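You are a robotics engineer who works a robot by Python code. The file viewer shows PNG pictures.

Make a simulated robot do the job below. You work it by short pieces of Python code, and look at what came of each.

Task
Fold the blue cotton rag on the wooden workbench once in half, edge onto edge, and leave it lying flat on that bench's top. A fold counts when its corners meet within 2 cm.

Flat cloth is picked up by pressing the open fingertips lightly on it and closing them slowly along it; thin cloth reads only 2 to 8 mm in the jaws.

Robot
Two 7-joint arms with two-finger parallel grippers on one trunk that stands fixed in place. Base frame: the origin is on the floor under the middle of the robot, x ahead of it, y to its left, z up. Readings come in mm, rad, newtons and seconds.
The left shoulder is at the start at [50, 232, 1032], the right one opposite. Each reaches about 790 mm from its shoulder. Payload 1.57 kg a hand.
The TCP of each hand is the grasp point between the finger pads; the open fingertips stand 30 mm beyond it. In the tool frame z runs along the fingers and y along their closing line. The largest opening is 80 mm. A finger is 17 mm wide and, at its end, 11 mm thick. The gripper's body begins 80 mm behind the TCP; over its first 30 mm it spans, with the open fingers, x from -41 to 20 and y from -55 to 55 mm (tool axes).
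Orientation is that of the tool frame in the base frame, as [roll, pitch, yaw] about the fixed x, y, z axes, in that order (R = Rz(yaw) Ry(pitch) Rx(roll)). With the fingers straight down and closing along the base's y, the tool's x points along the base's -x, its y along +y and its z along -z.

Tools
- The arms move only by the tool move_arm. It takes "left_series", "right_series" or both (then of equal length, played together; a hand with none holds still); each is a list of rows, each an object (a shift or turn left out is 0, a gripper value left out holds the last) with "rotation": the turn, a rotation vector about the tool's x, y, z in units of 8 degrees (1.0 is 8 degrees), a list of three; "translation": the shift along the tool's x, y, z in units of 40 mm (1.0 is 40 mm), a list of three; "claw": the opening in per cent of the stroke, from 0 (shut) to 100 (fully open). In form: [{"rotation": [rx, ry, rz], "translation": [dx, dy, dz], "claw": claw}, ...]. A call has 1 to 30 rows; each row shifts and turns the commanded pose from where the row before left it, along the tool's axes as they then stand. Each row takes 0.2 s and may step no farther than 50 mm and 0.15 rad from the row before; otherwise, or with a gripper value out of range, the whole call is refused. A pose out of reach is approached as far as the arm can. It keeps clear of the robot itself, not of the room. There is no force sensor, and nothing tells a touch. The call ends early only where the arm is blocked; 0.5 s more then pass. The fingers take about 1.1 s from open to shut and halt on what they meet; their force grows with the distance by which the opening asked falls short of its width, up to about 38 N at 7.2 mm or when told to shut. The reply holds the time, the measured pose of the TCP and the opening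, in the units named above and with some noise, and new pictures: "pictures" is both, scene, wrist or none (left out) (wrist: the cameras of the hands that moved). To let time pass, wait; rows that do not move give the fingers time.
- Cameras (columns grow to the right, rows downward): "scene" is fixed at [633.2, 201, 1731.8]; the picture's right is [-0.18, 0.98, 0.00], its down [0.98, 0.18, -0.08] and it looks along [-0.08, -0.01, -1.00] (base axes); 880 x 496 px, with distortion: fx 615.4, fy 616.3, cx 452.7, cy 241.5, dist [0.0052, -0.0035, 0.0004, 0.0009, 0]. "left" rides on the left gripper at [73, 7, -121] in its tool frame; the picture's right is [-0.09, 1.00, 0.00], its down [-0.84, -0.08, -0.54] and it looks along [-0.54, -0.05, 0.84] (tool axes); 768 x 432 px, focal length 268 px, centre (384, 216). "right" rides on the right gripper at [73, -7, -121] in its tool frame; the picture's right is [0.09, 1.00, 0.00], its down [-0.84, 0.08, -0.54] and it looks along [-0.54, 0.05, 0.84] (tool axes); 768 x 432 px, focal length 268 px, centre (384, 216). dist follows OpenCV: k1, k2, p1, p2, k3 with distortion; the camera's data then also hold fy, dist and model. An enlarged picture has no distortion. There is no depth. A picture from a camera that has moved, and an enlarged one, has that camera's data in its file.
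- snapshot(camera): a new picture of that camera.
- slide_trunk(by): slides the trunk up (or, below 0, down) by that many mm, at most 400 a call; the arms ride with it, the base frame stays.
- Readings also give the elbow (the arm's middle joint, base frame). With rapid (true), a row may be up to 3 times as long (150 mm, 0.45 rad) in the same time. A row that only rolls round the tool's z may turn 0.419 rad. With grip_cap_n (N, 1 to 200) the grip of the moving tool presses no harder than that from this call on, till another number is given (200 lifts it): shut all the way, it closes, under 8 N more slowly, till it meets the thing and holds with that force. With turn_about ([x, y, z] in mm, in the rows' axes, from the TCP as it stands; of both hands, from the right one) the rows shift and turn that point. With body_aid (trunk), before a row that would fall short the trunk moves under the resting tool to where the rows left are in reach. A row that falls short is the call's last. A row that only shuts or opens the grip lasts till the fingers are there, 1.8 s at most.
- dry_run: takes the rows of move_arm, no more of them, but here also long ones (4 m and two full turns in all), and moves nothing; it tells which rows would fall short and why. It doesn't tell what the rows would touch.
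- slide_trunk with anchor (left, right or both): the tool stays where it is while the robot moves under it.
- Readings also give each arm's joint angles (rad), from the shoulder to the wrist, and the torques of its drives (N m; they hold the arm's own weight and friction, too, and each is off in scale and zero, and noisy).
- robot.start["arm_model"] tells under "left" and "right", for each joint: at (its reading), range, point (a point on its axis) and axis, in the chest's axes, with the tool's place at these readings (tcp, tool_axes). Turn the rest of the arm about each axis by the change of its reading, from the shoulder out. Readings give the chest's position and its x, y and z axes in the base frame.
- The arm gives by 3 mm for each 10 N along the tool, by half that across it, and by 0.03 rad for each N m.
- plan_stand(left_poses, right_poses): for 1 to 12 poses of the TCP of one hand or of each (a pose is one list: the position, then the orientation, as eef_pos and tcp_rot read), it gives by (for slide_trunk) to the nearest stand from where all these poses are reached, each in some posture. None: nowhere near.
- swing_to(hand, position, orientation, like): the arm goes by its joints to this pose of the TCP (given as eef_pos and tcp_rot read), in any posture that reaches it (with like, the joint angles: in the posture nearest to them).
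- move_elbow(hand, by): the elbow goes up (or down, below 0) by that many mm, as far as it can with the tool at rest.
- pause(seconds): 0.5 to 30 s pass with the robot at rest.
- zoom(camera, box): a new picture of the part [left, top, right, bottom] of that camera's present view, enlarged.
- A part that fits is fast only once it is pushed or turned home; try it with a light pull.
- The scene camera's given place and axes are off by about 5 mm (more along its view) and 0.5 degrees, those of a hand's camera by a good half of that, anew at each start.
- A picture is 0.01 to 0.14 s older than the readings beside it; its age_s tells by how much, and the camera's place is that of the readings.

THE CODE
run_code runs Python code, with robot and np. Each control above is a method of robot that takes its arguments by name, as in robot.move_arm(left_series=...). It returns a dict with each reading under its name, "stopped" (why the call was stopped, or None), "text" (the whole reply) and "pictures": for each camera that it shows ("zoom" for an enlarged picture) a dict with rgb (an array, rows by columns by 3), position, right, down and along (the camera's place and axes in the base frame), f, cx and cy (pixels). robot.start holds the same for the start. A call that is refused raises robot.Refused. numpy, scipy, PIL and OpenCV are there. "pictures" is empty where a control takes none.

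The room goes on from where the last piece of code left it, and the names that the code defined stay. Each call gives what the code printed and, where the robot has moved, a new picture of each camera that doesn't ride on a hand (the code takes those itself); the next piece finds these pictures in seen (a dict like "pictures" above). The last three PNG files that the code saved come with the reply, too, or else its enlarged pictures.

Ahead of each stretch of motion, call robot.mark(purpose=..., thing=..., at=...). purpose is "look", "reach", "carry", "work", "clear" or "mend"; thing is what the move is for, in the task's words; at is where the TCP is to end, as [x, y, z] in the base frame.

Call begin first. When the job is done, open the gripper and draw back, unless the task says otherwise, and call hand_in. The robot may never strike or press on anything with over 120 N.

Request:
begin()

```text
The code runs in /workdir/runs/start0.
time_s: 0.0
left_eef_pos: [358.1, 345.1, 1140.3]
left_tcp_rot: [-3.141, 0.0, -3.141]
left_width: 80.2
left_joint angles: [-0.171, 2.386, 0.597, 1.468, 2.381, -1.888, 0.361]
left_joint torques: [6.23, 6.04, 3.11, -3.59, 0.01, -0.03, -0.03]
left_elbow: [101.7, 427.9, 1247.1]
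right_eef_pos: [468.9, -67.1, 1086.0]
right_tcp_rot: [-3.141, 0.002, 3.141]
right_width: 80.2
right_joint angles: [2.049, 0.182, -1.407, 1.042, -1.262, 2.011, -2.173]
right_joint torques: [14.04, 0.22, 3.35, -1.17, 0.02, -0.1, 0.05]
right_elbow: [311.5, -268.0, 1174.7]
trunk travel left (down, up): [-200.0, 243.0]
chest position: [0.2, -0.5, 1032.0]
chest axes: [[1.0, -0.0002, 0.0], [0.0002, 1.0, 0.0], [0.0, 0.0, 1.0]]
at 0 s; pictures: scene
```

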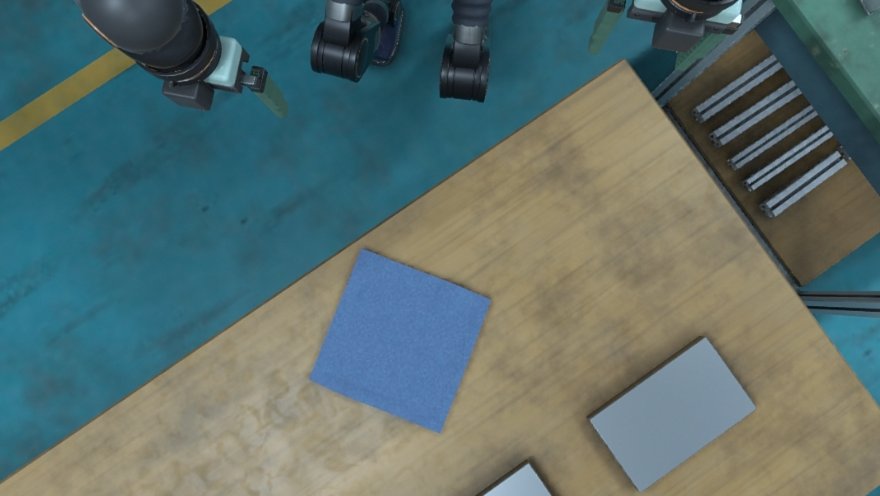

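```python
from PIL import Image
import cv2
print(robot.start.keys())
print(robot.start['arm_model'])
S={}
for c in ['scene','left','right']:
    r=robot.snapshot(camera=c)
    p=r['pictures'][c]; S[c]=p
    print(c,{k:v for k,v in p.items() if k!='rgb'})
z=robot.zoom(camera='scene',box=[280,225,520,455])
Z=z['pictures']['zoom']
print({k:v for k,v in Z.items() if k!='rgb'},Z['rgb'].shape)
Image.fromarray(S['left']['rgb']).save('l.png');Image.fromarray(S['right']['rgb']).save('r.png');Image.fromarray(Z['rgb']).save('z.png')
```

```text
dict_keys(['stopped', 'text', 'time_s', 'left_eef_pos', 'left_tcp_rot', 'left_width', 'left_joint angles', 'left_joint torques', 'left_elbow', 'right_eef_pos', 'right_tcp_rot', 'right_width', 'right_joint angles', 'right_joint torques', 'right_elbow', 'trunk travel left (down, up)', 'chest position', 'chest axes', 'pictures', 'arm_model'])
{'left': {'at': [-0.17122, 2.38517, 0.59673, 1.4673, 2.38063, -1.88792, 0.36076], 'range': [[-1.15192, 2.96706], [-0.40143, 2.56563], [-2.56563, 2.56563], [0.03491, 2.51327], [-2.86234, 2.86234], [-2.00713, 2.00713], [-3.00197, 3.00197]], 'point': [[50.0, 167.7, 0.0], [50.0, 232.1, 0.0], [60.9, 292.7, 63.3], [104.1, 426.1, 215.8], [185.8, 410.0, 258.0], [358.1, 344.9, 318.5], [358.1, 344.9, 263.5]], 'axis': [[0.0, -1.0, 0.0], [0.9854, 0.0, -0.1704], [-0.1239, -0.6864, -0.7166], [0.4569, 0.6016, -0.6552], [-0.8889, 0.3355, -0.3119], [-0.3531, -0.9356, 0.0], [0.0, 0.0, 1.0]], 'slides': [False, False, False, False, False, False, False], 'tcp': [358.1, 344.9, 108.5], 'tool_axes': [[-1.0, 0.0001, 0.0], [0.0001, 1.0, 0.0], [0.0, 0.0, -1.0]]}, 'right': {'at': [2.04971, 0.18221, -1.40639, 1.04109, -1.26275, 2.00992, -2.17346], 'range': [[-1.15192, 2.96706], [-0.40143, 2.56563], [-2.56563, 2.56563], [0.03491, 2.51327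], [-2.86234, 2.86234], [-2.00713, 2.00713], [-3.00197, 3.00197]], 'point': [[50.0, -167.7, 0.0], [50.0, -232.1, 0.0], [127.1, -248.1, 40.0], [308.7, -266.0, 138.0], [369.7, -211.0, 182.3], [469.1, -66.5, 264.8], [469.2, -66.5, 209.8]], 'axis': [[0.0, -1.0, 0.0], [0.4608, 0.0, -0.8875], [0.8728, -0.1812, 0.4531], [-0.4809, -0.161, 0.8619], [0.5128, 0.7457, 0.4254], [-0.8235, 0.5673, -0.0016], [0.0015, -0.0007, -1.0]], 'slides': [False, False, False, False, False, False, False], 'tcp': [469.4, -66.6, 54.8], 'tool_axes': [[-1.0, 0.0006, -0.0015], [0.0006, 1.0, -0.0007], [0.0015, -0.0007, -1.0]]}}
scene {'position': array([ 633.2,  201. , 1731.8]), 'right': array([-0.1836,  0.983 ,  0.    ]), 'down': array([ 0.9799,  0.1831, -0.0789]), 'along': array([-0.0775, -0.0145, -0.9969]), 'f': 615.4, 'cx': 452.7, 'cy': 241.5, 'fy': 616.3, 'dist': array([ 0.0052, -0.0035,  0.0004,  0.0009,  0.    ]), 'model': 'radial', 'age_s': 0.086}
left {'position': array([ 285.1,  351.2, 1259.4]), 'right': array([9.360e-02, 9.956e-01, 1.000e-04]), 'down': array([ 0.8369, -0.0788,  0.5417]), 'along': array([ 0.5394, -0.0507, -0.8406]), 'f': 267.8, 'cx': 384.0, 'cy': 216.0, 'age_s': 0.071}
right {'position': array([ 396. ,  -75. , 1208.4]), 'right': array([-9.160e-02,  9.958e-01, -2.000e-04]), 'down': array([0.8365, 0.077 , 0.5425]), 'along': array([ 0.5403,  0.0495, -0.84  ]), 'f': 267.8, 'cx': 384.0, 'cy': 216.0, 'age_s': 0.072}
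{'position': array([ 633.2,  201. , 1731.8]), 'right': array([-0.1836,  0.983 ,  0.    ]), 'down': array([ 0.9799,  0.1831, -0.0789]), 'along': array([-0.0775, -0.0145, -0.9969]), 'f': 1333.5, 'cx': 554.1, 'cy': 35.7, 'age_s': 0.086} (497, 880, 3)
at 0 s; pictures: l.png, r.png, z.png
```

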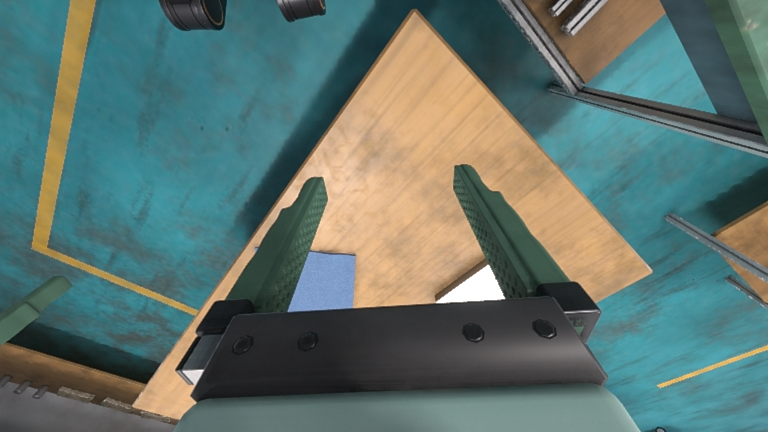

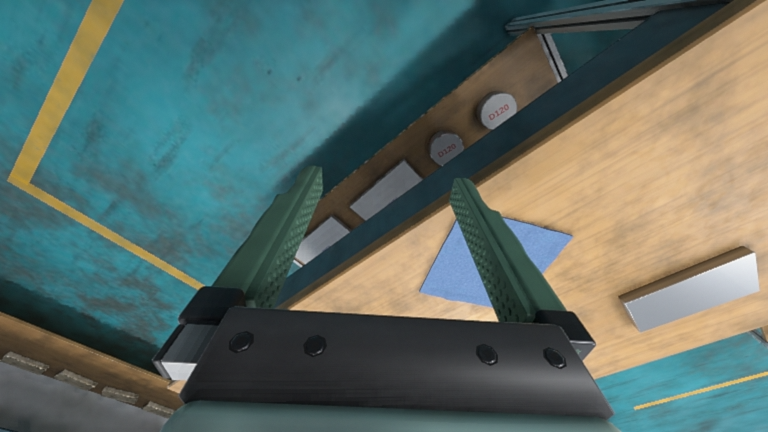

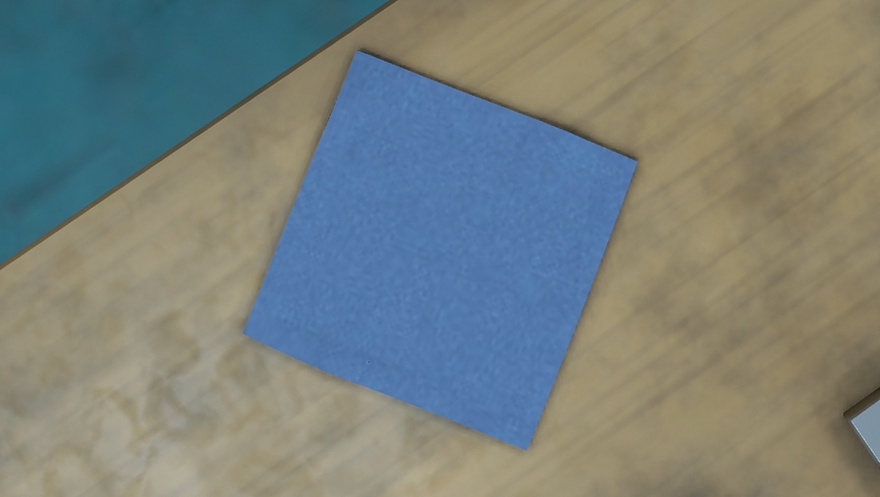

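```python
zl=robot.zoom(camera='left',box=[240,220,400,310])['pictures']['zoom']
zr=robot.zoom(camera='right',box=[400,200,592,308])['pictures']['zoom']
zl2=robot.zoom(camera='left',box=[340,0,500,90])['pictures']['zoom']
for z in (zl,zr,zl2): print({k:v for k,v in z.items() if k!='rgb'},z['rgb'].shape)
```

```text
{'position': array([ 285.1,  351.2, 1259.4]), 'right': array([9.360e-02, 9.956e-01, 1.000e-04]), 'down': array([ 0.8369, -0.0788,  0.5417]), 'along': array([ 0.5394, -0.0507, -0.8406]), 'f': 1285.2, 'cx': 691.2, 'cy': -19.2, 'age_s': 0.071} (432, 768, 3)
{'position': array([ 396. ,  -75. , 1208.4]), 'right': array([-9.160e-02,  9.958e-01, -2.000e-04]), 'down': array([0.8365, 0.077 , 0.5425]), 'along': array([ 0.5403,  0.0495, -0.84  ]), 'f': 1071.0, 'cx': -64.0, 'cy': 64.0, 'age_s': 0.072} (432, 768, 3)
{'position': array([ 285.1,  351.2, 1259.4]), 'right': array([9.360e-02, 9.956e-01, 1.000e-04]), 'down': array([ 0.8369, -0.0788,  0.5417]), 'along': array([ 0.5394, -0.0507, -0.8406]), 'f': 1285.2, 'cx': 211.2, 'cy': 1036.8, 'age_s': 0.071} (432, 768, 3)
at 0 s; pictures: 006_zoom.png, 007_zoom.png, 008_zoom.png
```

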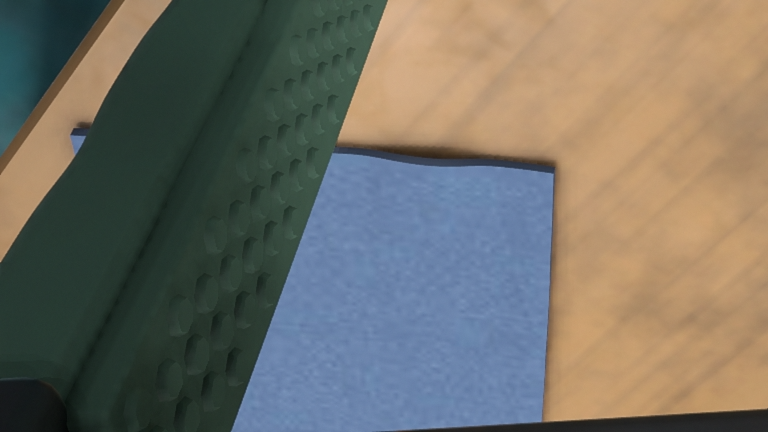

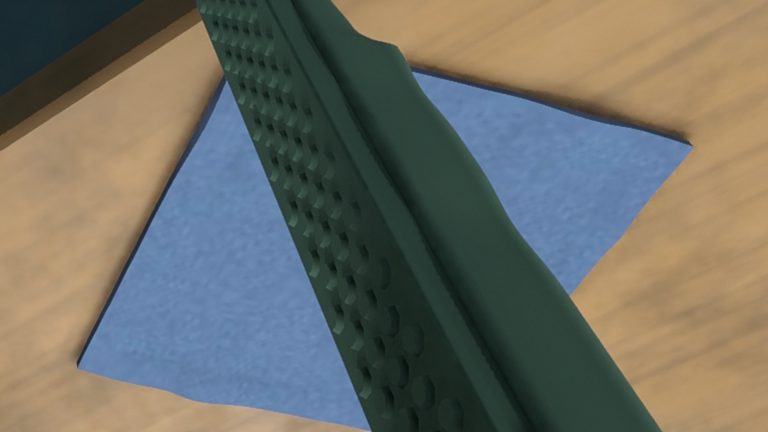

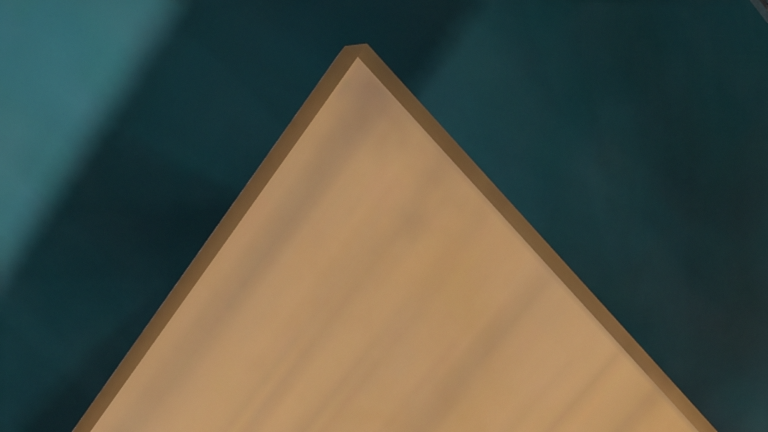

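```python
def ray(p,u,v):
    x=(u-p['cx'])/p['f']; y=(v-p['cy'])/p.get('fy',p['f'])
    if 'dist' in p:
        K=np.array([[p['f'],0,p['cx']],[0,p.get('fy',p['f']),p['cy']],[0,0,1]])
        x,y=cv2.undistortPoints(np.array([[[u,v]]],float),K,np.array(p['dist']))[0,0]
    d=x*np.array(p['right'])+y*np.array(p['down'])+np.array(p['along'])
    return np.array(p['position'],float),d/np.linalg.norm(d)
def tri(rs):
    A=np.zeros((3,3));b=np.zeros(3)
    for o,d in rs:
        M=np.eye(3)-np.outer(d,d);A+=M;b+=M@o
    X=np.linalg.solve(A,b)
    return X.round(1),[round(float(np.linalg.norm(np.cross(X-o,d))),1) for o,d in rs]
def onz(p,u,v,z):
    o,d=ray(p,u,v);return o+d*(z-o[2])/d[2]
def proj(p,X):
    v=np.array(X)-p['position'];z=v@p['along']
    return np.array([p['cx']+p['f']*(v@p['right'])/z,p['cy']+p.get('fy',p['f'])*(v@p['down'])/z])
print('B',tri([ray(Z,637,160),ray(zl,554,173),ray(zr,693,146)]))
print('B lr',tri([ray(zl,554,173),ray(zr,693,146)]))
print('B sl',tri([ray(Z,637,160),ray(zl,554,173)]))
print('B sr',tri([ray(Z,637,160),ray(zr,693,146)]))
print('A',tri([ray(Z,359,51),ray(zl,71,135)]))
print('D',tri([ray(Z,243,333),ray(zr,78,367)]))
zc=robot.zoom(camera='scene',box=[580,35,680,91])['pictures']['zoom']
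```

```text
B (array([634.7, 259.4, 854.7]), [2.9, 1.9, 1.4])
B lr (array([634.7, 261.2, 854.4]), [0.4, 0.4])
B sl (array([635.9, 258.7, 851.4]), [2.0, 2.0])
B sr (array([634.1, 257.4, 857.8]), [1.5, 1.5])
A (array([599.1,  63.9, 849. ]), [1.4, 1.4])
D (array([790.8,  27.7, 855.5]), [2.3, 2.3])
at 0 s; pictures: 009_zoom.png
```

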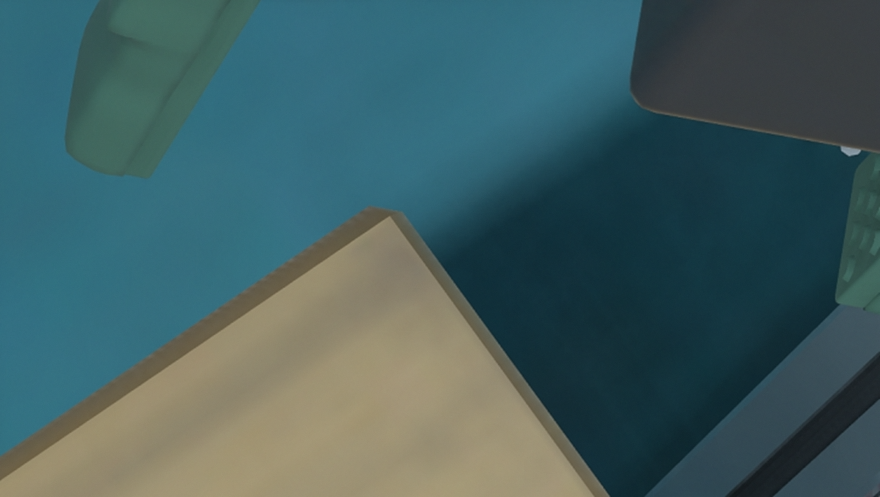

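```python
print('corner',tri([ray(zc,390,216),ray(zl2,358,57)]))
for zz in (850,854):
    C={k:onz(Z,*uv,zz) for k,uv in dict(A=(359,51),B=(637,160),C=(528,450),D=(243,333)).items()}
    print({k:v.round(1) for k,v in C.items()})
    for a,b in ['AB','BC','CD','DA','AC','BD']: print(a,b,np.linalg.norm(C[a]-C[b]).round(1),np.degrees(np.arctan2(*(C[b]-C[a])[[1,0]])).round(1))
print([onz(S['scene'],*uv,850).round(0) for uv in [(0,484),(626,60),(529,462),(589,417),(707,338)]])
```

```text
corner (array([255.7, 388.9, 851.1]), [2.5, 2.5])
{'A': array([598.4,  62.9, 850. ]), 'B': array([635.3, 256.9, 850. ]), 'C': array([832.2, 221. , 850. ]), 'D': array([793. ,  24.5, 850. ])}
A B 197.5 79.2
B C 200.1 -10.3
C D 200.3 -101.3
D A 198.3 168.8
A C 282.2 34.1
B D 280.8 -55.8
{'A': array([598.5,  63.6, 854. ]), 'B': array([635.3, 256.7, 854. ]), 'C': array([831.3, 220.9, 854. ]), 'D': array([792.2,  25.3, 854. ])}
A B 196.6 79.2
B C 199.2 -10.3
C D 199.4 -101.3
D A 197.4 168.8
A C 281.0 34.1
B D 279.5 -55.8
[array([1013., -370.,  850.]), array([255., 389., 850.]), array([848., 349., 850.]), array([772., 422., 850.]), array([633., 567., 850.])]
at 0 s; pictures: none, as the robot has not moved
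```

```python
from scipy.spatial.transform import Rotation as Ro, Slerp
ZB=850.
A_,B_,C_,D_=[np.array(v) for v in ([598.5,64.5,854],[635,259,854],[831,222.5,854],[792,26.5,854])]
n=((B_-A_)+(C_-D_)); n/=np.linalg.norm(n); up=np.array([0,0,1.]); e=np.cross(n,up)
M0=(A_+D_)/2; M0[2]=ZB
print(n,e,M0)
def Rtool(al,be,yaw=0):
    al,be=np.radians([al,be])
    f=np.sin(al)*e+np.cos(al)*(-np.cos(be)*up-np.sin(be)*n)
    y=np.cos(be)*n-np.sin(be)*up
    R=np.column_stack([np.cross(y,f),y,f])
    return Ro.from_rotvec(np.radians(yaw)*up).as_matrix()@R
def P(a,b,h): return M0+a*e+b*n+h*up
def loc(X): d=np.array(X)-M0; return np.array([d@e,d@n,d[2]]).round(1)
def meas(r,h='left'): return np.array(r[h+'_eef_pos'],float),Ro.from_euler('xyz',r[h+'_tcp_rot']).as_matrix()
def mkrows(start,poses):
    p,R=start; rows=[]
    for q,Q,c in poses:
        row={'translation':(R.T@(q-p)/40).tolist(),'rotation':(Ro.from_matrix(R.T@Q).as_rotvec()/np.radians(8)).tolist()}
        if c is not None: row['claw']=float(c)
        rows.append(row); p,R=q,Q
    return rows
cmd=meas(robot.start)
AL=35
Rg=Rtool(AL,0)
def tcp_from_tip(tip,R): return tip-R@np.array([0,0,30.])
poses=[(tcp_from_tip(P(0,22,60),Rg),Rg,50),(tcp_from_tip(P(0,22,5),Rg),Rg,None)]
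for b,h,be in [(40,40,5),(80,65,15),(130,55,25),(165,25,35),(175,15,35),(200,80,30)]:
    R=Rtool(AL,be); poses.append((tcp_from_tip(P(0,b,h),R),R,None))
r=robot.dry_run(left_series=mkrows(cmd,poses)); print(r['text'])
za=robot.zoom(camera='left',box=[280,160,376,214])['pictures']['zoom']
zb=robot.zoom(camera='left',box=[420,150,516,204])['pictures']['zoom']
zs=robot.zoom(camera='scene',box=[225,55,335,125])['pictures']['zoom']
```

```text
[0.18982646 0.98181766 0.        ] [ 0.98181766 -0.18982646  0.        ] [695.25  45.5  850.  ]
left hand would fall short: row 1, 2, 3, 4, 5, 6, 7, 8 (row 1: joint 1, 2 at its end (1 is at the shoulder); short by 173.0 mm and 0.227 rad; the last pose is in reach with the trunk moved by 50.0 mm; with body_aid the robot looks for a place from which the rows are in reach)
at 0 s; pictures: scene, 011_zoom.png, 012_zoom.png, 013_zoom.png
```

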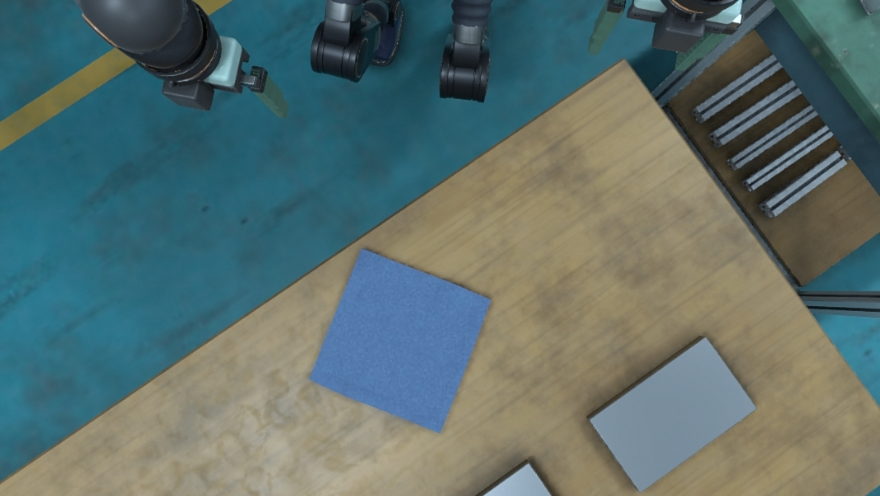

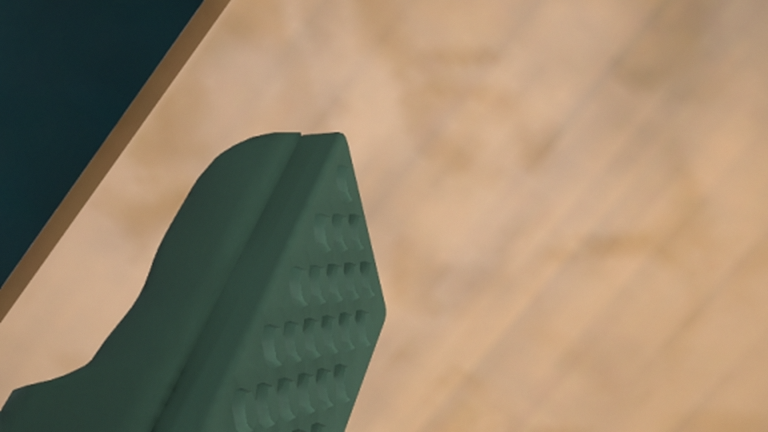

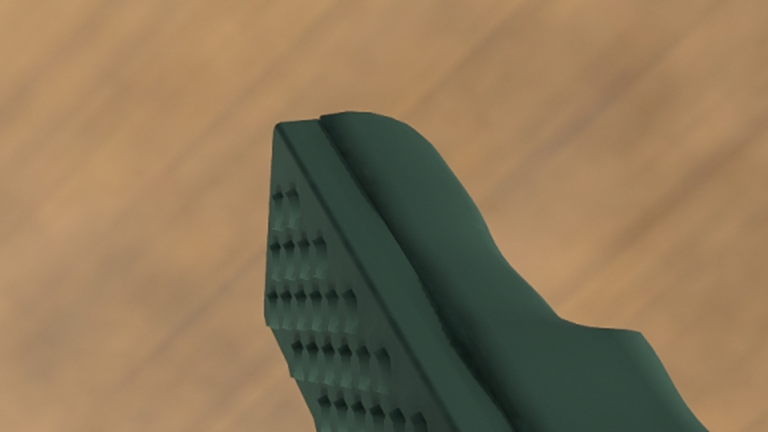

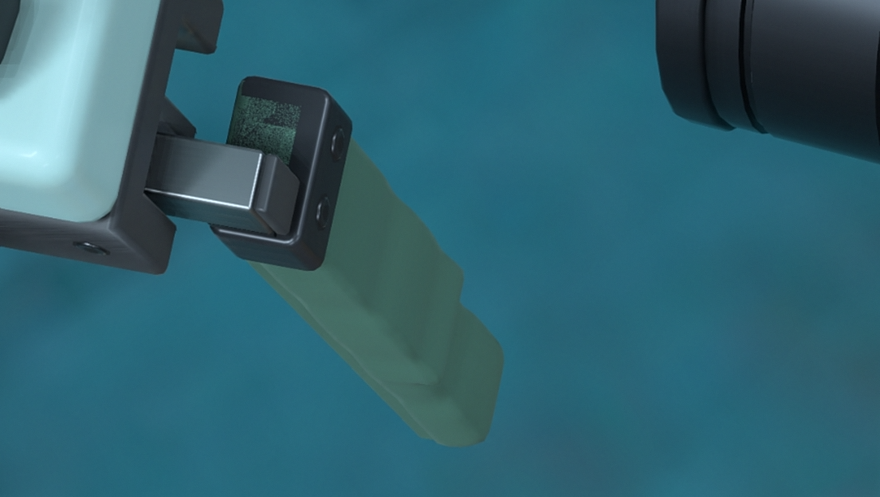

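```python
from scipy.optimize import least_squares
AM=robot.start['arm_model']
def fk(q,h='left',chest=np.array([0,0,1032.]),full=False):
    m=AM[h]; R=np.eye(3); t=np.zeros(3); pts=[]; axs=[]
    for i in range(7):
        a=np.array(m['axis'][i]);a=a/np.linalg.norm(a); p=np.array(m['point'][i])
        pts.append(R@p+t+chest); axs.append(R@a)
        Ri=Ro.from_rotvec(a*(q[i]-m['at'][i])).as_matrix()
        t=t+R@(p-Ri@p); R=R@Ri
    pos=R@np.array(m['tcp'])+t+chest; Rt=R@np.array(m['tool_axes']).T
    return (pos,Rt,np.array(pts),np.array(axs)) if full else (pos,Rt)
def ik(p,R,q0,h='left',chest=np.array([0,0,1032.]),w=0.3):
    lo,hi=np.array(AM[h]['range']).T
    def f(q):
        a,b=fk(q,h,chest)
        return np.r_[a-p,200*Ro.from_matrix(R.T@b).as_rotvec(),w*(q-q0)]
    s=least_squares(f,np.clip(q0,lo+.031,hi-.031),bounds=(lo+.03,hi-.03))
    return s.x,np.linalg.norm(s.fun[:6])
q_now=np.array(robot.start['left_joint angles'])
rng=np.random.default_rng(0)
lo,hi=np.array(AM['left']['range']).T
sols=[]
for k in range(24):
    q,er=ik(*poses[0][:2],q_now if k==0 else rng.uniform(lo,hi))
    if er<1:
        qq=q; ers=[]
        for p,R,_ in poses[1:]:
            qq,e2=ik(p,R,qq); ers.append(round(e2,1))
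        print(q.round(2),'elbow',fk(q,full=True)[2][3].round(0),'d',np.abs(q-q_now).max().round(2),ers,qq.round(2))
    else: print('fail',round(er))
print(robot.plan_stand(left_poses=[list(p)+list(Ro.from_matrix(R).as_euler('xyz')) for p,R,_ in poses])['text'])
```

```text
fail 96
[ 2.06  0.03 -2.42  0.91  2.2  -0.78  0.5 ] elbow [ 317.  228. 1157.] d 3.02 [np.float64(0.0), np.float64(0.0), np.float64(0.0), np.float64(0.0), np.float64(0.0), np.float64(0.0), np.float64(3.5)] [ 1.72  0.29 -1.99  0.14  2.63 -1.22 -0.27]
fail 27
fail 27
fail 127
fail 49
fail 96
[ 1.58  0.17 -1.27  0.91 -2.06  1.29 -2.6 ] elbow [ 344.  262. 1041.] d 4.44 [np.float64(0.0), np.float64(0.0), np.float64(0.0), np.float64(0.0), np.float64(18.8), np.float64(22.9), np.float64(24.8)] [ 1.52  0.52 -1.04  0.72 -1.57  1.18 -2.97]
[ 1.75  0.19 -1.65  0.91 -1.73  1.12 -2.54] elbow [ 339.  267. 1083.] d 4.11 [np.float64(0.0), np.float64(0.0), np.float64(0.0), np.float64(0.0), np.float64(18.8), np.float64(22.9), np.float64(24.8)] [ 1.52  0.52 -1.04  0.72 -1.57  1.18 -2.97]
[ 1.96  0.12 -2.14  0.91 -1.27  0.9  -2.56] elbow [ 327.  250. 1133.] d 3.65 [np.float64(0.0), np.float64(0.0), np.float64(0.0), np.float64(0.0), np.float64(18.8), np.float64(22.9), np.float64(24.8)] [ 1.52  0.52 -1.04  0.72 -1.57  1.18 -2.97]
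[ 1.3  -0.08 -0.45  0.91  0.33 -1.54  0.24] elbow [337. 201. 971.] d 2.46 [np.float64(0.0), np.float64(0.0), np.float64(0.0), np.float64(0.0), np.float64(0.0), np.float64(0.0), np.float64(3.5)] [ 1.62  0.23 -0.04  0.14  0.7  -1.34 -0.26]
[ 1.41  0.07 -0.85  0.91  0.71 -1.44  0.41] elbow [343. 239. 999.] d 2.31 [np.float64(0.0), np.float64(0.0), np.float64(0.0), np.float64(0.0), np.float64(0.0), np.float64(0.0), np.float64(3.5)] [ 1.63  0.26 -0.45  0.14  1.1  -1.31 -0.24]
[ 1.87  0.16 -1.92  0.91 -1.49  1.   -2.54] elbow [ 333.  261. 1112.] d 3.87 [np.float64(0.0), np.float64(0.0), np.float64(0.0), np.float64(0.0), np.float64(18.8), np.float64(22.9), np.float64(24.8)] [ 1.52  0.52 -1.04  0.72 -1.57  1.18 -2.97]
fail 127
[ 1.45  0.1  -0.96  0.91  0.81 -1.4   0.45] elbow [ 344.  247. 1009.] d 2.28 [np.float64(0.0), np.float64(0.0), np.float64(0.0), np.float64(0.0), np.float64(0.0), np.float64(0.0), np.float64(3.5)] [ 1.63  0.26 -0.57  0.14  1.22 -1.31 -0.24]
fail 28
fail 34
[ 1.41  0.07 -0.83  0.91  0.69 -1.45  0.41] elbow [343. 237. 997.] d 2.32 [np.float64(0.0), np.float64(0.0), np.float64(0.0), np.float64(0.0), np.float64(0.0), np.float64(0.0), np.float64(3.5)] [ 1.63  0.26 -0.43  0.14  1.09 -1.31 -0.24]
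[ 1.25 -0.22 -0.14  0.91  0.01 -1.56  0.09] elbow [328. 164. 962.] d 2.61 [np.float64(0.0), np.float64(0.0), np.float64(0.0), np.float64(0.0), np.float64(0.0), np.float64(0.0), np.float64(3.5)] [ 1.62  0.21  0.31  0.14  0.35 -1.35 -0.28]
fail 50
[ 1.84  0.17 -1.84  0.91 -1.56  1.04 -2.53] elbow [ 335.  263. 1104.] d 3.94 [np.float64(0.0), np.float64(0.0), np.float64(0.0), np.float64(0.0), np.float64(18.8), np.float64(22.9), np.float64(24.8)] [ 1.52  0.52 -1.04  0.72 -1.57  1.18 -2.97]
[ 1.35  0.01 -0.65  0.91 -2.62  1.5  -2.81] elbow [341. 222. 983.] d 5.0 [np.float64(0.0), np.float64(0.0), np.float64(0.0), np.float64(0.0), np.float64(18.8), np.float64(22.9), np.float64(24.8)] [ 1.52  0.52 -1.04  0.72 -1.57  1.18 -2.97]
fail 31
fail 96
by: None
at 0 s; pictures: scene
```

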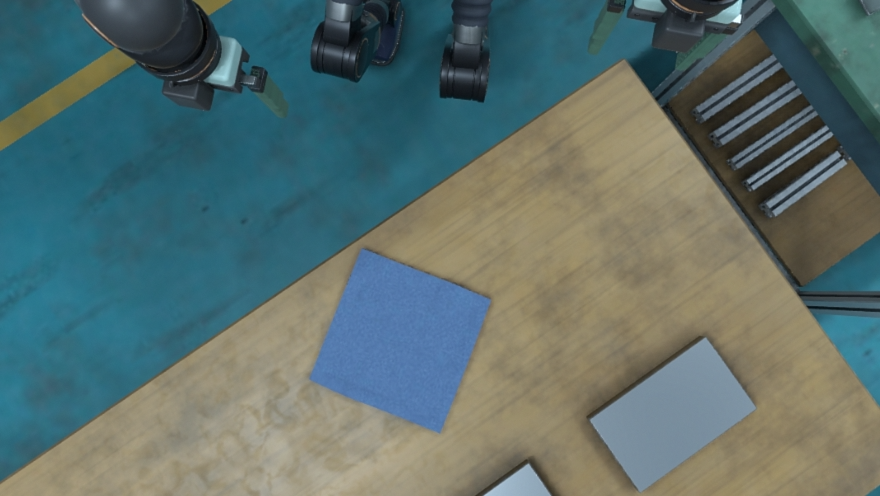

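```python
def pl(p,R): return [float(x) for x in p]+[float(x) for x in Ro.from_matrix(R).as_euler('xyz')]
for al in (33,36,40,44):
    out=[]
    for b,h,be in [(22,5,0),(165,25,20),(165,25,35),(180,15,20),(180,15,35),(200,60,20)]:
        R=Rtool(al,be); p=tcp_from_tip(P(0,b,h),R)
        w=p-210*R[:,2]
        t=robot.plan_stand(left_poses=[pl(p,R)])['text'].split('\n')[0]
        out.append((round(np.linalg.norm(w-[50,232,1032])),t))
    print(al,out)
R=Rtool(38,0); p=tcp_from_tip(P(0,22,90),R)
for like in ([1.45,0.1,-0.96,0.91,0.81,-1.4,0.45],[1.75,.19,-1.65,.91,1.41,-1.12,.6],[2.0,0.1,-2.2,.91,2.0,-.85,.55]):
    q1,er=ik(p,R,np.array(like)); print(q1.round(2),er)
    for s in np.linspace(0,1,9):
        a,b,pts,_=fk(q_now+(q1-q_now)*s,full=True); print('  ',a.round(0),b[:,2].round(2),pts[3].round(0),pts[5].round(0))
```

```text
33 [(540, 'by: 0.0'), (566, 'by: None'), (581, 'by: None'), (571, 'by: None'), (587, 'by: None'), (581, 'by: None')]
36 [(530, 'by: 0.0'), (555, 'by: None'), (570, 'by: None'), (560, 'by: None'), (576, 'by: None'), (570, 'by: None')]
40 [(516, 'by: 0.0'), (541, 'by: 0.0'), (556, 'by: None'), (546, 'by: 0.0'), (562, 'by: None'), (555, 'by: None')]
44 [(504, 'by: 0.0'), (528, 'by: 0.0'), (542, 'by: 0.0'), (533, 'by: 0.0'), (548, 'by: 0.0'), (541, 'by: 0.0')]
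[ 1.48  0.13 -0.95  0.97  0.8  -1.42  0.47] 7.551875842120833e-05
   [ 358.  345. 1141.] [-0.  0. -1.] [ 104.  426. 1248.] [ 358.  344. 1351.]
   [ 355.  461. 1121.] [ 0.2  -0.11 -0.97] [  63.  482. 1189.] [ 314.  484. 1326.]
   [ 358.  543. 1054.] [ 0.32 -0.19 -0.93] [  51.  516. 1111.] [ 292.  583. 1249.]
   [389. 569. 963.] [ 0.37 -0.28 -0.89] [  72.  526. 1032.] [ 312.  627. 1150.]
   [451. 536. 880.] [ 0.36 -0.35 -0.87] [123. 511. 969.] [ 375.  608. 1062.]
   [530. 452. 833.] [ 0.33 -0.37 -0.87] [192. 471. 934.] [ 460.  530. 1015.]
   [606. 336. 835.] [ 0.34 -0.33 -0.88] [263. 411. 934.] [ 535.  406. 1020.]
   [661. 205. 882.] [ 0.42 -0.23 -0.88] [318. 336. 965.] [ 572.  254. 1066.]
   [681.  71. 964.] [ 0.6  -0.12 -0.79] [ 344.  253. 1017.] [ 554.   95. 1129.]
[ 1.8   0.21 -1.64  0.97  1.39 -1.12  0.63] 0.00010687382740465
   [ 358.  345. 1141.] [-0.  0. -1.] [ 104.  426. 1248.] [ 358.  344. 1351.]
   [ 354.  459. 1116.] [ 0.2  -0.16 -0.97] [  57.  481. 1191.] [ 312.  493. 1319.]
   [ 362.  531. 1043.] [ 0.33 -0.3  -0.9 ] [  44.  516. 1114.] [ 293.  594. 1231.]
   [401. 540. 950.] [ 0.38 -0.41 -0.83] [  69.  527. 1038.] [ 322.  627. 1124.]
   [470. 486. 874.] [ 0.36 -0.5  -0.79] [126. 513. 984.] [ 395.  591. 1040.]
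   [547. 388. 839.] [ 0.31 -0.52 -0.8 ] [200. 477. 963.] [ 482.  497. 1006.]
   [611. 272. 848.] [ 0.3  -0.45 -0.84] [271. 422. 981.] [ 548.  367. 1024.]
   [655. 163. 891.] [ 0.39 -0.3  -0.87] [ 320.  352. 1030.] [ 572.  226. 1073.]
   [681.  71. 964.] [ 0.6  -0.12 -0.79] [ 335.  275. 1096.] [ 554.   95. 1129.]
[ 2.06  0.11 -2.24  0.97  1.96 -0.84  0.6 ] 0.00017172158452894533
   [ 358.  345. 1141.] [-0.  0. -1.] [ 104.  426. 1248.] [ 358.  344. 1351.]
   [ 354.  457. 1107.] [ 0.21 -0.24 -0.95] [  53.  484. 1186.] [ 311.  507. 1306.]
   [ 370.  516. 1024.] [ 0.35 -0.43 -0.83] [  42.  518. 1104.] [ 297.  607. 1198.]
   [422. 499. 928.] [ 0.39 -0.59 -0.71] [  76.  526. 1027.] [ 341.  622. 1077.]
   [495. 414. 861.] [ 0.33 -0.69 -0.65] [144. 507. 980.] [425. 558. 997.]
   [561. 294. 836.] [ 0.24 -0.7  -0.67] [224. 464. 977.] [509. 441. 977.]
   [605. 182. 845.] [ 0.22 -0.59 -0.78] [ 291.  402. 1016.] [ 560.  306. 1008.]
   [642. 107. 882.] [ 0.34 -0.38 -0.86] [ 324.  329. 1084.] [ 571.  186. 1063.]
   [681.  71. 964.] [ 0.6  -0.12 -0.79] [ 316.  250. 1159.] [ 554.   95. 1129.]
at 0 s; pictures: scene
```

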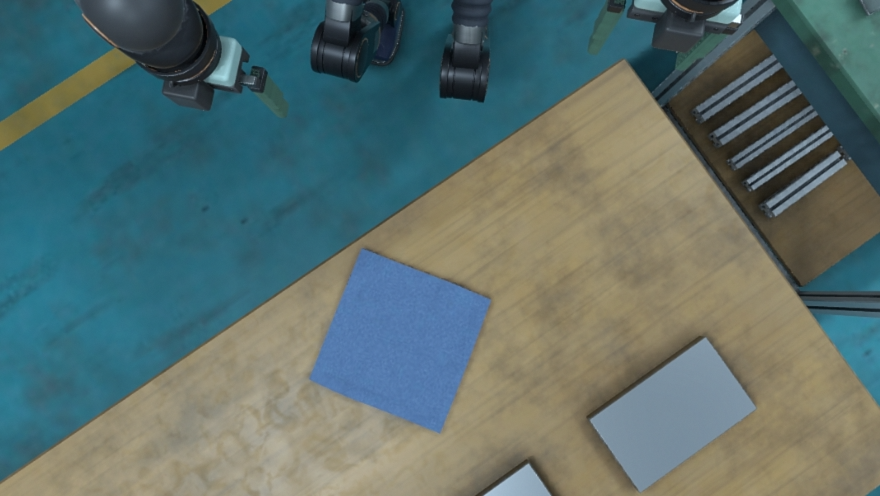

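```python
g1=robot.zoom(camera='scene',box=[640,0,880,135])['pictures']['zoom']
g2=robot.zoom(camera='left',box=[480,0,768,162])['pictures']['zoom']
for z in (700,750,800,850,900,950,1000,1050):
    a=[onz(S['scene'],*uv,z) for uv in [(792,0),(880,110)]]
    b=[onz(S['left'],*uv,z) for uv in [(707,0),(768,125)]]
    print(z,[x.round(0)[:2] for x in a],[x.round(0)[:2] for x in b])
```

```text
700 [array([ 33., 686.]), array([198., 861.])] [array([275., 883.]), array([ 498., 1118.])]
750 [array([ 62., 663.]), array([219., 829.])] [array([276., 835.]), array([ 479., 1049.])]
800 [array([ 91., 639.]), array([240., 797.])] [array([277., 788.]), array([460., 981.])]
850 [array([120., 616.]), array([261., 765.])] [array([278., 740.]), array([441., 912.])]
900 [array([150., 592.]), array([282., 733.])] [array([279., 693.]), array([422., 844.])]
950 [array([179., 569.]), array([304., 701.])] [array([280., 645.]), array([403., 775.])]
1000 [array([208., 545.]), array([325., 669.])] [array([280., 598.]), array([384., 707.])]
1050 [array([237., 522.]), array([346., 637.])] [array([281., 550.]), array([365., 638.])]
at 0 s; pictures: 042_zoom.png, 043_zoom.png
```

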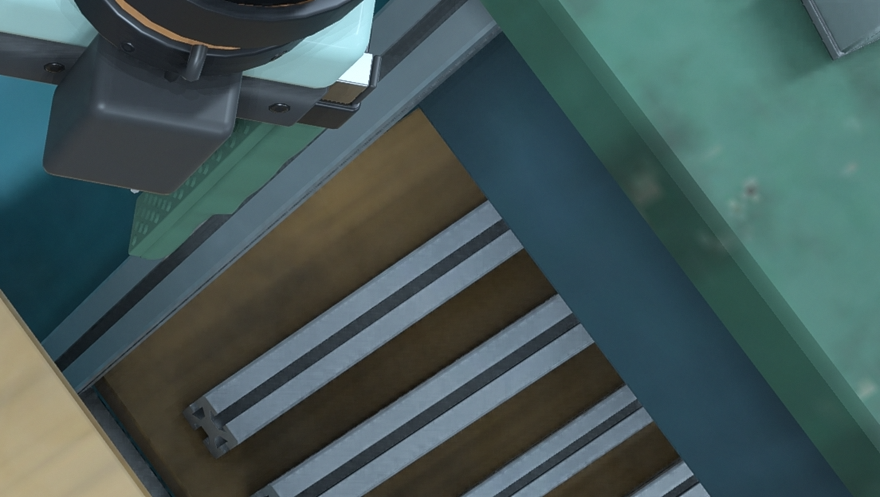

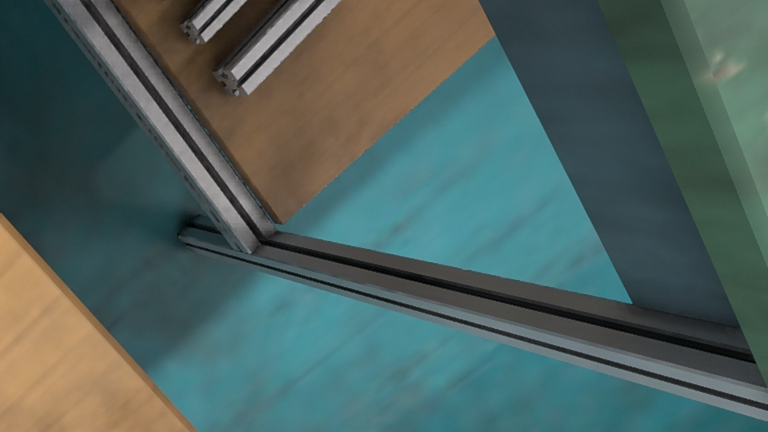

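```python
def plane(p,a,b):
    o,d1=ray(p,*a);_,d2=ray(p,*b);nn=np.cross(d1,d2);return o,nn/np.linalg.norm(nn)
o,nn=plane(g1,(540,0),(880,430))
for uv in [(660,0),(768,255)]:
    o2,d=ray(g2,*uv); print((o2+d*((o-o2)@nn)/(d@nn)).round(0))
for z in (900,950,1000): print(z,[onz(g1,*uv,z).round(0) for uv in [(540,0),(880,430),(835,58)]])
print(robot.start['text'])
g3=robot.zoom(camera='scene',box=[740,0,880,79])['pictures']['zoom']
```

```text
[ 283.  545. 1067.]
[ 331.  568. 1093.]
900 [array([150., 586., 900.]), array([292., 734., 900.]), array([152., 699., 900.])]
950 [array([179., 562., 950.]), array([312., 702., 950.]), array([181., 669., 950.])]
1000 [array([ 208.,  539., 1000.]), array([ 333.,  670., 1000.]), array([ 210.,  639., 1000.])]
time_s: 0.0
left_eef_pos: [358.1, 345.1, 1140.3]
left_tcp_rot: [-3.141, 0.0, -3.141]
left_width: 80.2
left_joint angles: [-0.171, 2.386, 0.597, 1.468, 2.381, -1.888, 0.361]
left_joint torques: [6.23, 6.04, 3.11, -3.59, 0.01, -0.03, -0.03]
left_elbow: [101.7, 427.9, 1247.1]
right_eef_pos: [468.9, -67.1, 1086.0]
right_tcp_rot: [-3.141, 0.002, 3.141]
right_width: 80.2
right_joint angles: [2.049, 0.182, -1.407, 1.042, -1.262, 2.011, -2.173]
right_joint torques: [14.04, 0.22, 3.35, -1.17, 0.02, -0.1, 0.05]
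right_elbow: [311.5, -268.0, 1174.7]
trunk travel left (down, up): [-200.0, 243.0]
chest position: [0.2, -0.5, 1032.0]
chest axes: [[1.0, -0.0002, 0.0], [0.0002, 1.0, 0.0], [0.0, 0.0, 1.0]]
at 0 s; pictures: 044_zoom.png
```

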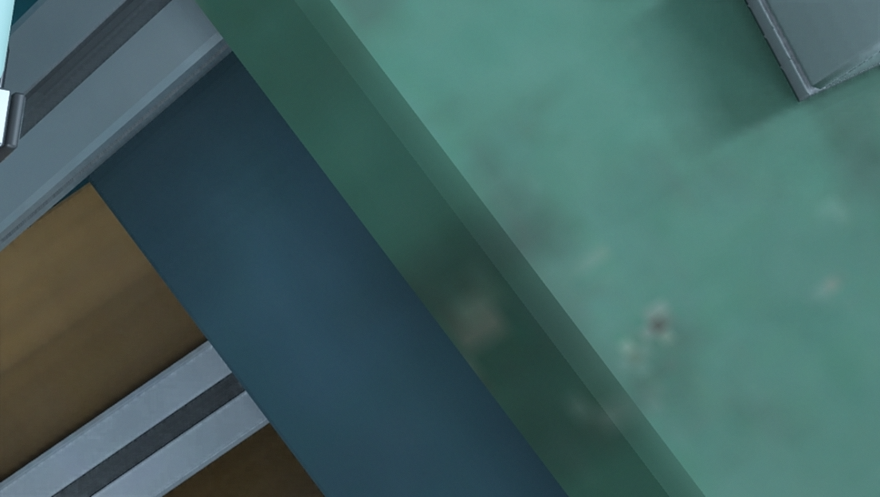

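```python
g4=robot.zoom(camera='left',box=[640,0,768,72])['pictures']['zoom']
g5=robot.zoom(camera='left',box=[640,70,768,160])['pictures']['zoom']
g6=robot.zoom(camera='left',box=[470,0,630,100])['pictures']['zoom']
```

```text
at 0 s; pictures: 045_zoom.png, 046_zoom.png, 047_zoom.png
```

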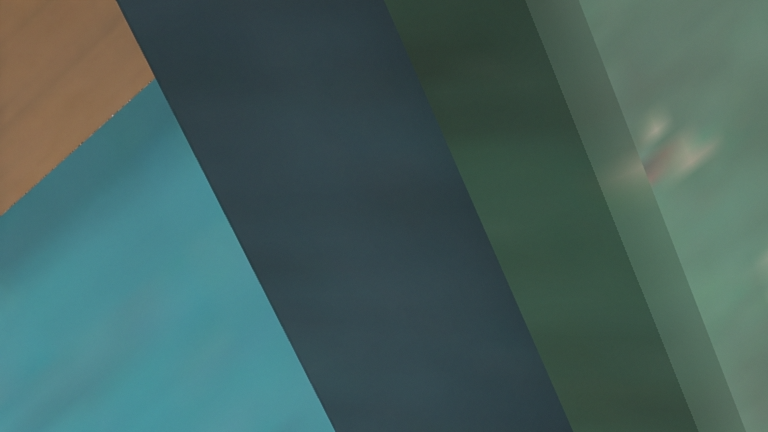

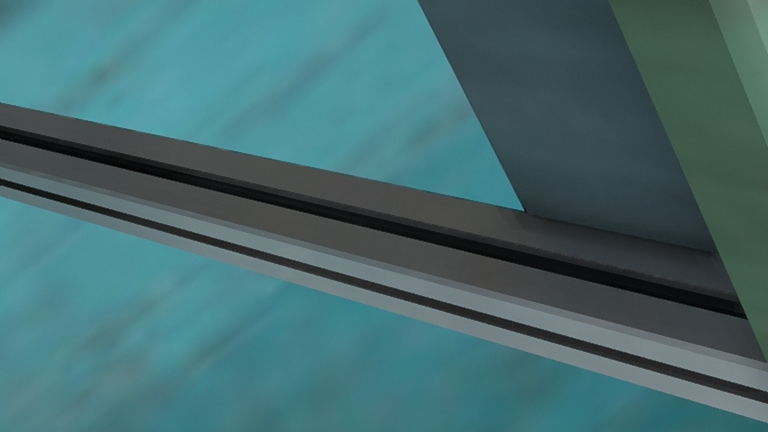

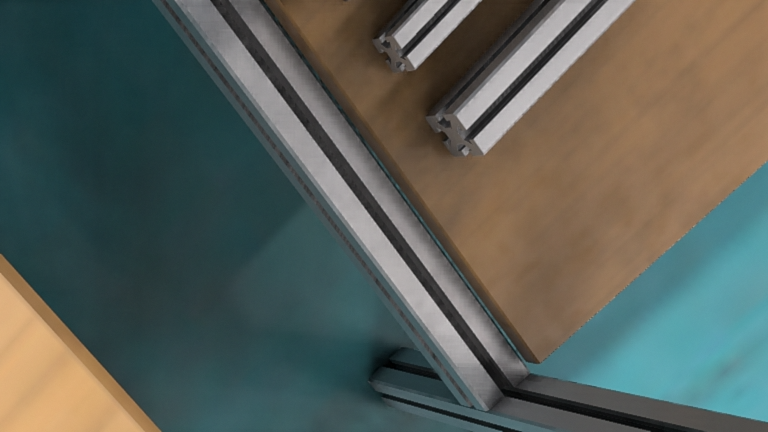

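```python
def line2(pa,a,pb,b):
    o,nn=plane(pa,*a); out=[]
    for uv in b:
        o2,d=ray(pb,*uv); out.append((o2+d*((o-o2)@nn)/(d@nn)).round(0))
    return out
print('top edge',line2(g3,[(331,0),(706,497)],g4,[(578,0),(745,432)]))
print('chamfer low',line2(g3,[(295,0),(674,497)],g4,[(526,0),(698,432)]))
print('slab low',line2(g3,[(196,0),(568,497)],g4,[(384,0),(573,432)]))
print('apron low',line2(g3,[(90,183),(326,497)],g4,[(117,0),(335,432)]))
for uv in [(657,322),(630,352),(826,289),(592,258)]: print(uv,tri([ray(g3,*uv),ray(g4,657,163)]))
for z in (850,880,900): print(z,onz(g3,90,183,z).round(0),onz(g3,232,52,z).round(0))
```

```text
top edge [array([ 284.,  476., 1139.]), array([ 308.,  496., 1143.])]
chamfer low [array([282., 627., 987.]), array([ 332.,  648., 1016.])]
slab low [array([277., 747., 839.]), array([365., 839., 834.])]
apron low [array([267., 833., 666.]), array([387., 940., 680.])]
(657, 322) (array([ 295.2,  577.9, 1061.4]), [4.6, 4.6])
(630, 352) (array([ 296.9,  579. , 1057.2]), [1.7, 1.7])
(826, 289) (array([ 290.4,  598.3, 1056.4]), [16.0, 16.0])
(592, 258) (array([ 294.6,  555.8, 1080. ]), [3.5, 3.5])
850 [175. 567. 850.] [137. 595. 850.]
880 [190. 555. 880.] [154. 582. 880.]
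900 [201. 547. 900.] [165. 573. 900.]
at 0 s; pictures: none, as the robot has not moved
```

```python
foot=onz(g6,368,382,0); foot2=onz(g6,395,348,0); print(foot.round(0),foot2.round(0))
a=onz(g3,331,0,900);b=onz(g3,706,497,900); dg=(b-a)/np.linalg.norm(b-a); ng=np.array([-dg[1],dg[0],0]); print(dg,ng)
def ons(p,u,v,s):
    o,d=ray(p,u,v); return o+d*(s-o@ng)/(d@ng)
s0=foot@ng; print(s0,foot2@ng)
for ds in (-60,-40,-20,0,10,20):
    print(ds,'top',ons(g3,331,0,s0+ds).round(0),'slablow',ons(g3,196,0,s0+ds).round(0),'apron low',ons(g3,90,183,s0+ds).round(0),'apron up',ons(g3,232,52,s0+ds).round(0), 'L',ons(g5,525,212,s0+ds).round(0),ons(g5,715,255,s0+ds).round(0),ons(g5,766,358,s0+ds).round(0))
g7=robot.zoom(camera='right',box=[480,0,768,162])['pictures']['zoom']
g8=robot.zoom(camera='scene',box=[690,0,820,73])['pictures']['zoom']
```

```text
[ 511. 1028.    0.] [ 483. 1047.    0.]
[0.70696526 0.70724828 0.        ] [-0.70724828  0.70696526  0.        ]
364.99930048325 398.78036611197666
-60 top [156. 588. 912.] slablow [142. 573. 877.] apron low [153. 585. 809.] apron up [152. 584. 877.] L [425. 857. 825.] [426. 858. 877.] [459. 891. 879.]
-40 top [140. 600. 885.] slablow [126. 586. 850.] apron low [137. 597. 778.] apron up [136. 596. 849.] L [436. 896. 792.] [437. 897. 848.] [472. 932. 850.]
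-20 top [125. 613. 858.] slablow [110. 598. 822.] apron low [122. 610. 748.] apron up [121. 609. 821.] L [447. 935. 758.] [448. 936. 818.] [486. 974. 820.]
0 top [109. 626. 831.] slablow [ 94. 610. 794.] apron low [106. 622. 718.] apron up [105. 621. 793.] L [458. 974. 725.] [459. 975. 789.] [ 499. 1016.  791.]
10 top [101. 632. 818.] slablow [ 86. 616. 780.] apron low [ 98. 629. 703.] apron up [ 97. 627. 779.] L [463. 994. 708.] [464. 995. 774.] [ 506. 1037.  776.]
20 top [ 94. 638. 804.] slablow [ 78. 622. 766.] apron low [ 90. 635. 688.] apron up [ 89. 634. 765.] L [ 468. 1013.  691.] [ 470. 1014.  759.] [ 513. 1058.  761.]
at 0 s; pictures: 048_zoom.png, 049_zoom.png
```

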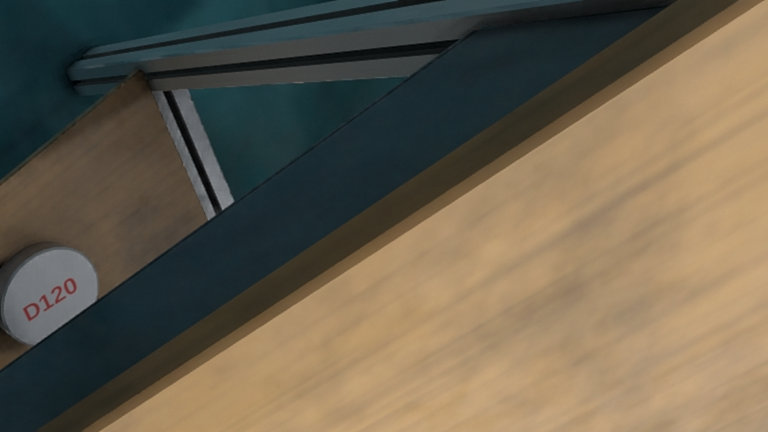

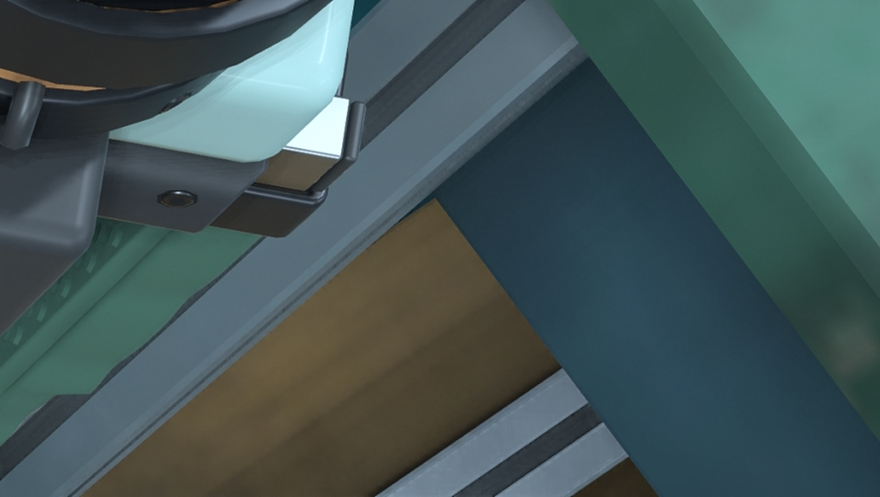

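```python
def to_tool(p):
    # camera axes in the tool frame, from the nominal mount
    q=dict(p); q['position']=np.array([73,7,-121.]); 
    return q
r0=robot.snapshot(camera='left'); p0,R0=meas(r0)
for z,pts,y in [(za,[(345,133),(386,313)],-40.1),(zb,[(277,123),(265,320)],40.1)]:
    for uv in pts:
        o,d=ray(z,*uv); o=R0.T@(o-p0); d=R0.T@d
        print((o+d*(y-o[1])/d[1]).round(1),o.round(1))
AL=40
Rg=Rtool(AL,0)
ph=tcp_from_tip(P(5,18,100),Rg)
q1,er=ik(ph,Rg,np.array([1.9,.16,-1.92,.97,1.65,-1.0,.6])); print(q1.round(2),er)
robot.mark(purpose='reach',thing='blue cotton rag',at=tcp_from_tip(P(5,18,8),Rg).round(0).tolist())
try:
    r=robot.swing_to(hand='left',position=ph.tolist(),orientation=pl(ph,Rg)[3:],like=q1.tolist()); print(r['text'])
    cmd=(ph,Rg)
except robot.Refused as ex: print('refused',ex)
```

```text
Traceback (most recent call last):
  File "code13", line 5, in <module>
    r0=robot.snapshot(camera='left'); p0,R0=meas(r0)
                                            ~~~~^^^^
  File "code5", line 15, in meas
    def meas(r,h='left'): return np.array(r[h+'_eef_pos'],float),Ro.from_euler('xyz',r[h+'_tcp_rot']).as_matrix()
                                          ~^^^^^^^^^^^^^^
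KeyError: 'left_eef_pos'
at 0 s; pictures: none, as the robot has not moved
```

```python
p0,R0=meas(robot.start)
for z,pts,y in [(za,[(345,133),(386,313)],-40.1),(zb,[(277,123),(265,320)],40.1)]:
    for uv in pts:
        o,d=ray(z,*uv); o=R0.T@(o-p0); d=R0.T@d
        print((o+d*(y-o[1])/d[1]).round(1),o.round(1))
AL=40
Rg=Rtool(AL,0)
ph=tcp_from_tip(P(5,18,100),Rg)
q1,er=ik(ph,Rg,np.array([1.9,.16,-1.92,.97,1.65,-1.0,.6])); print(q1.round(2),er)
robot.mark(purpose='reach',thing='blue cotton rag',at=tcp_from_tip(P(5,18,8),Rg).round(0).tolist())
try:
    r=robot.swing_to(hand='left',position=ph.tolist(),orientation=pl(ph,Rg)[3:],like=q1.tolist()); print(r['text'])
    cmd=(ph,Rg)
except robot.Refused as ex: print('refused',ex)
```

```text
[  4.2 -40.1  41.2] [  73.     6.1 -119.1]
[-12.3 -40.1  40.7] [  73.     6.1 -119.1]
[12.2 40.1 22.2] [  73.     6.1 -119.1]
[-3.6 40.1 22.7] [  73.     6.1 -119.1]
[ 1.94  0.18 -1.92  0.97  1.62 -0.97  0.66] 0.0001078536632913337
time_s: 4.9
left_eef_pos: [685.1, 66.4, 973.0]
left_tcp_rot: [3.139, 0.694, 2.948]
left_width: 80.2
left_joint angles: [1.904, 0.188, -1.848, 0.965, 1.555, -1.011, 0.656]
left_joint torques: [14.57, 0.12, 4.03, -2.44, -0.22, 0.36, -0.06]
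left_elbow: [326.5, 270.0, 1122.0]
right_eef_pos: [468.8, -67.1, 1086.0]
right_tcp_rot: [-3.141, 0.002, 3.141]
right_width: 80.2
right_joint angles: [2.056, 0.182, -1.415, 1.037, -1.255, 2.007, -2.176]
right_joint torques: [14.05, 0.14, 3.15, -1.81, 0.08, -0.04, 0.05]
right_elbow: [309.0, -267.9, 1169.2]
trunk travel left (down, up): [-200.0, 243.0]
chest position: [0.1, -0.4, 1030.1]
chest axes: [[1.0, 0.0, 0.0001], [0.0, 1.0, 0.0], [-0.0001, 0.0, 1.0]]
at 5 s; pictures: scene
```

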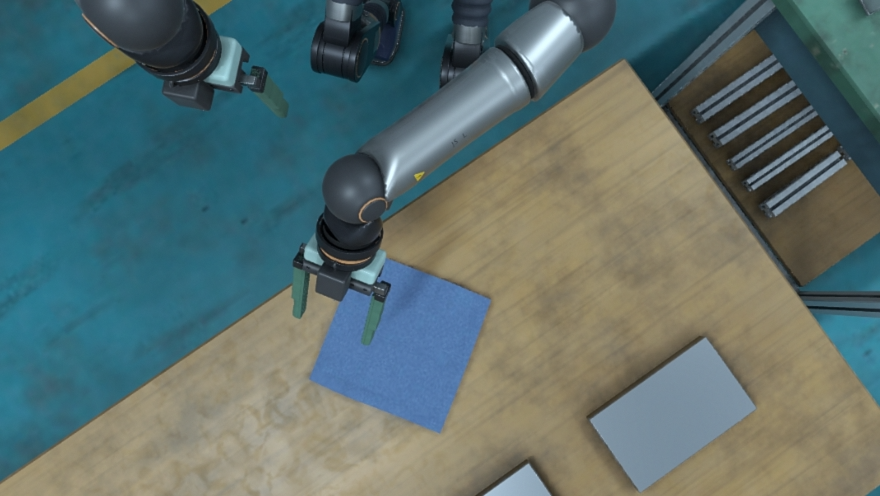

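```python
last=r
L1=robot.snapshot(camera='left')['pictures']['left']
R1=robot.snapshot(camera='right')['pictures']['right']
Image.fromarray(L1['rgb']).save('l.png');Image.fromarray(R1['rgb']).save('r.png')
for k,v in dict(B=B_,C=C_,D=D_).items(): print(k,proj(L1,v).round(0))
h1=robot.zoom(camera='left',box=[300,0,620,180])['pictures']['zoom']
Image.fromarray(h1['rgb']).save('z.png')
print({k:v for k,v in L1.items() if k!='rgb'})
```

```text
B [ 890. -264.]
C [559. 121.]
D [367. 139.]
{'position': array([ 554.4,   98.5, 1020.1]), 'right': array([0.259 , 0.964 , 0.0601]), 'down': array([ 0.2763, -0.1335,  0.9518]), 'along': array([ 0.9256, -0.2299, -0.3009]), 'f': 267.8, 'cx': 384.0, 'cy': 216.0, 'age_s': 0.076}
at 5 s; pictures: l.png, r.png, z.png
```

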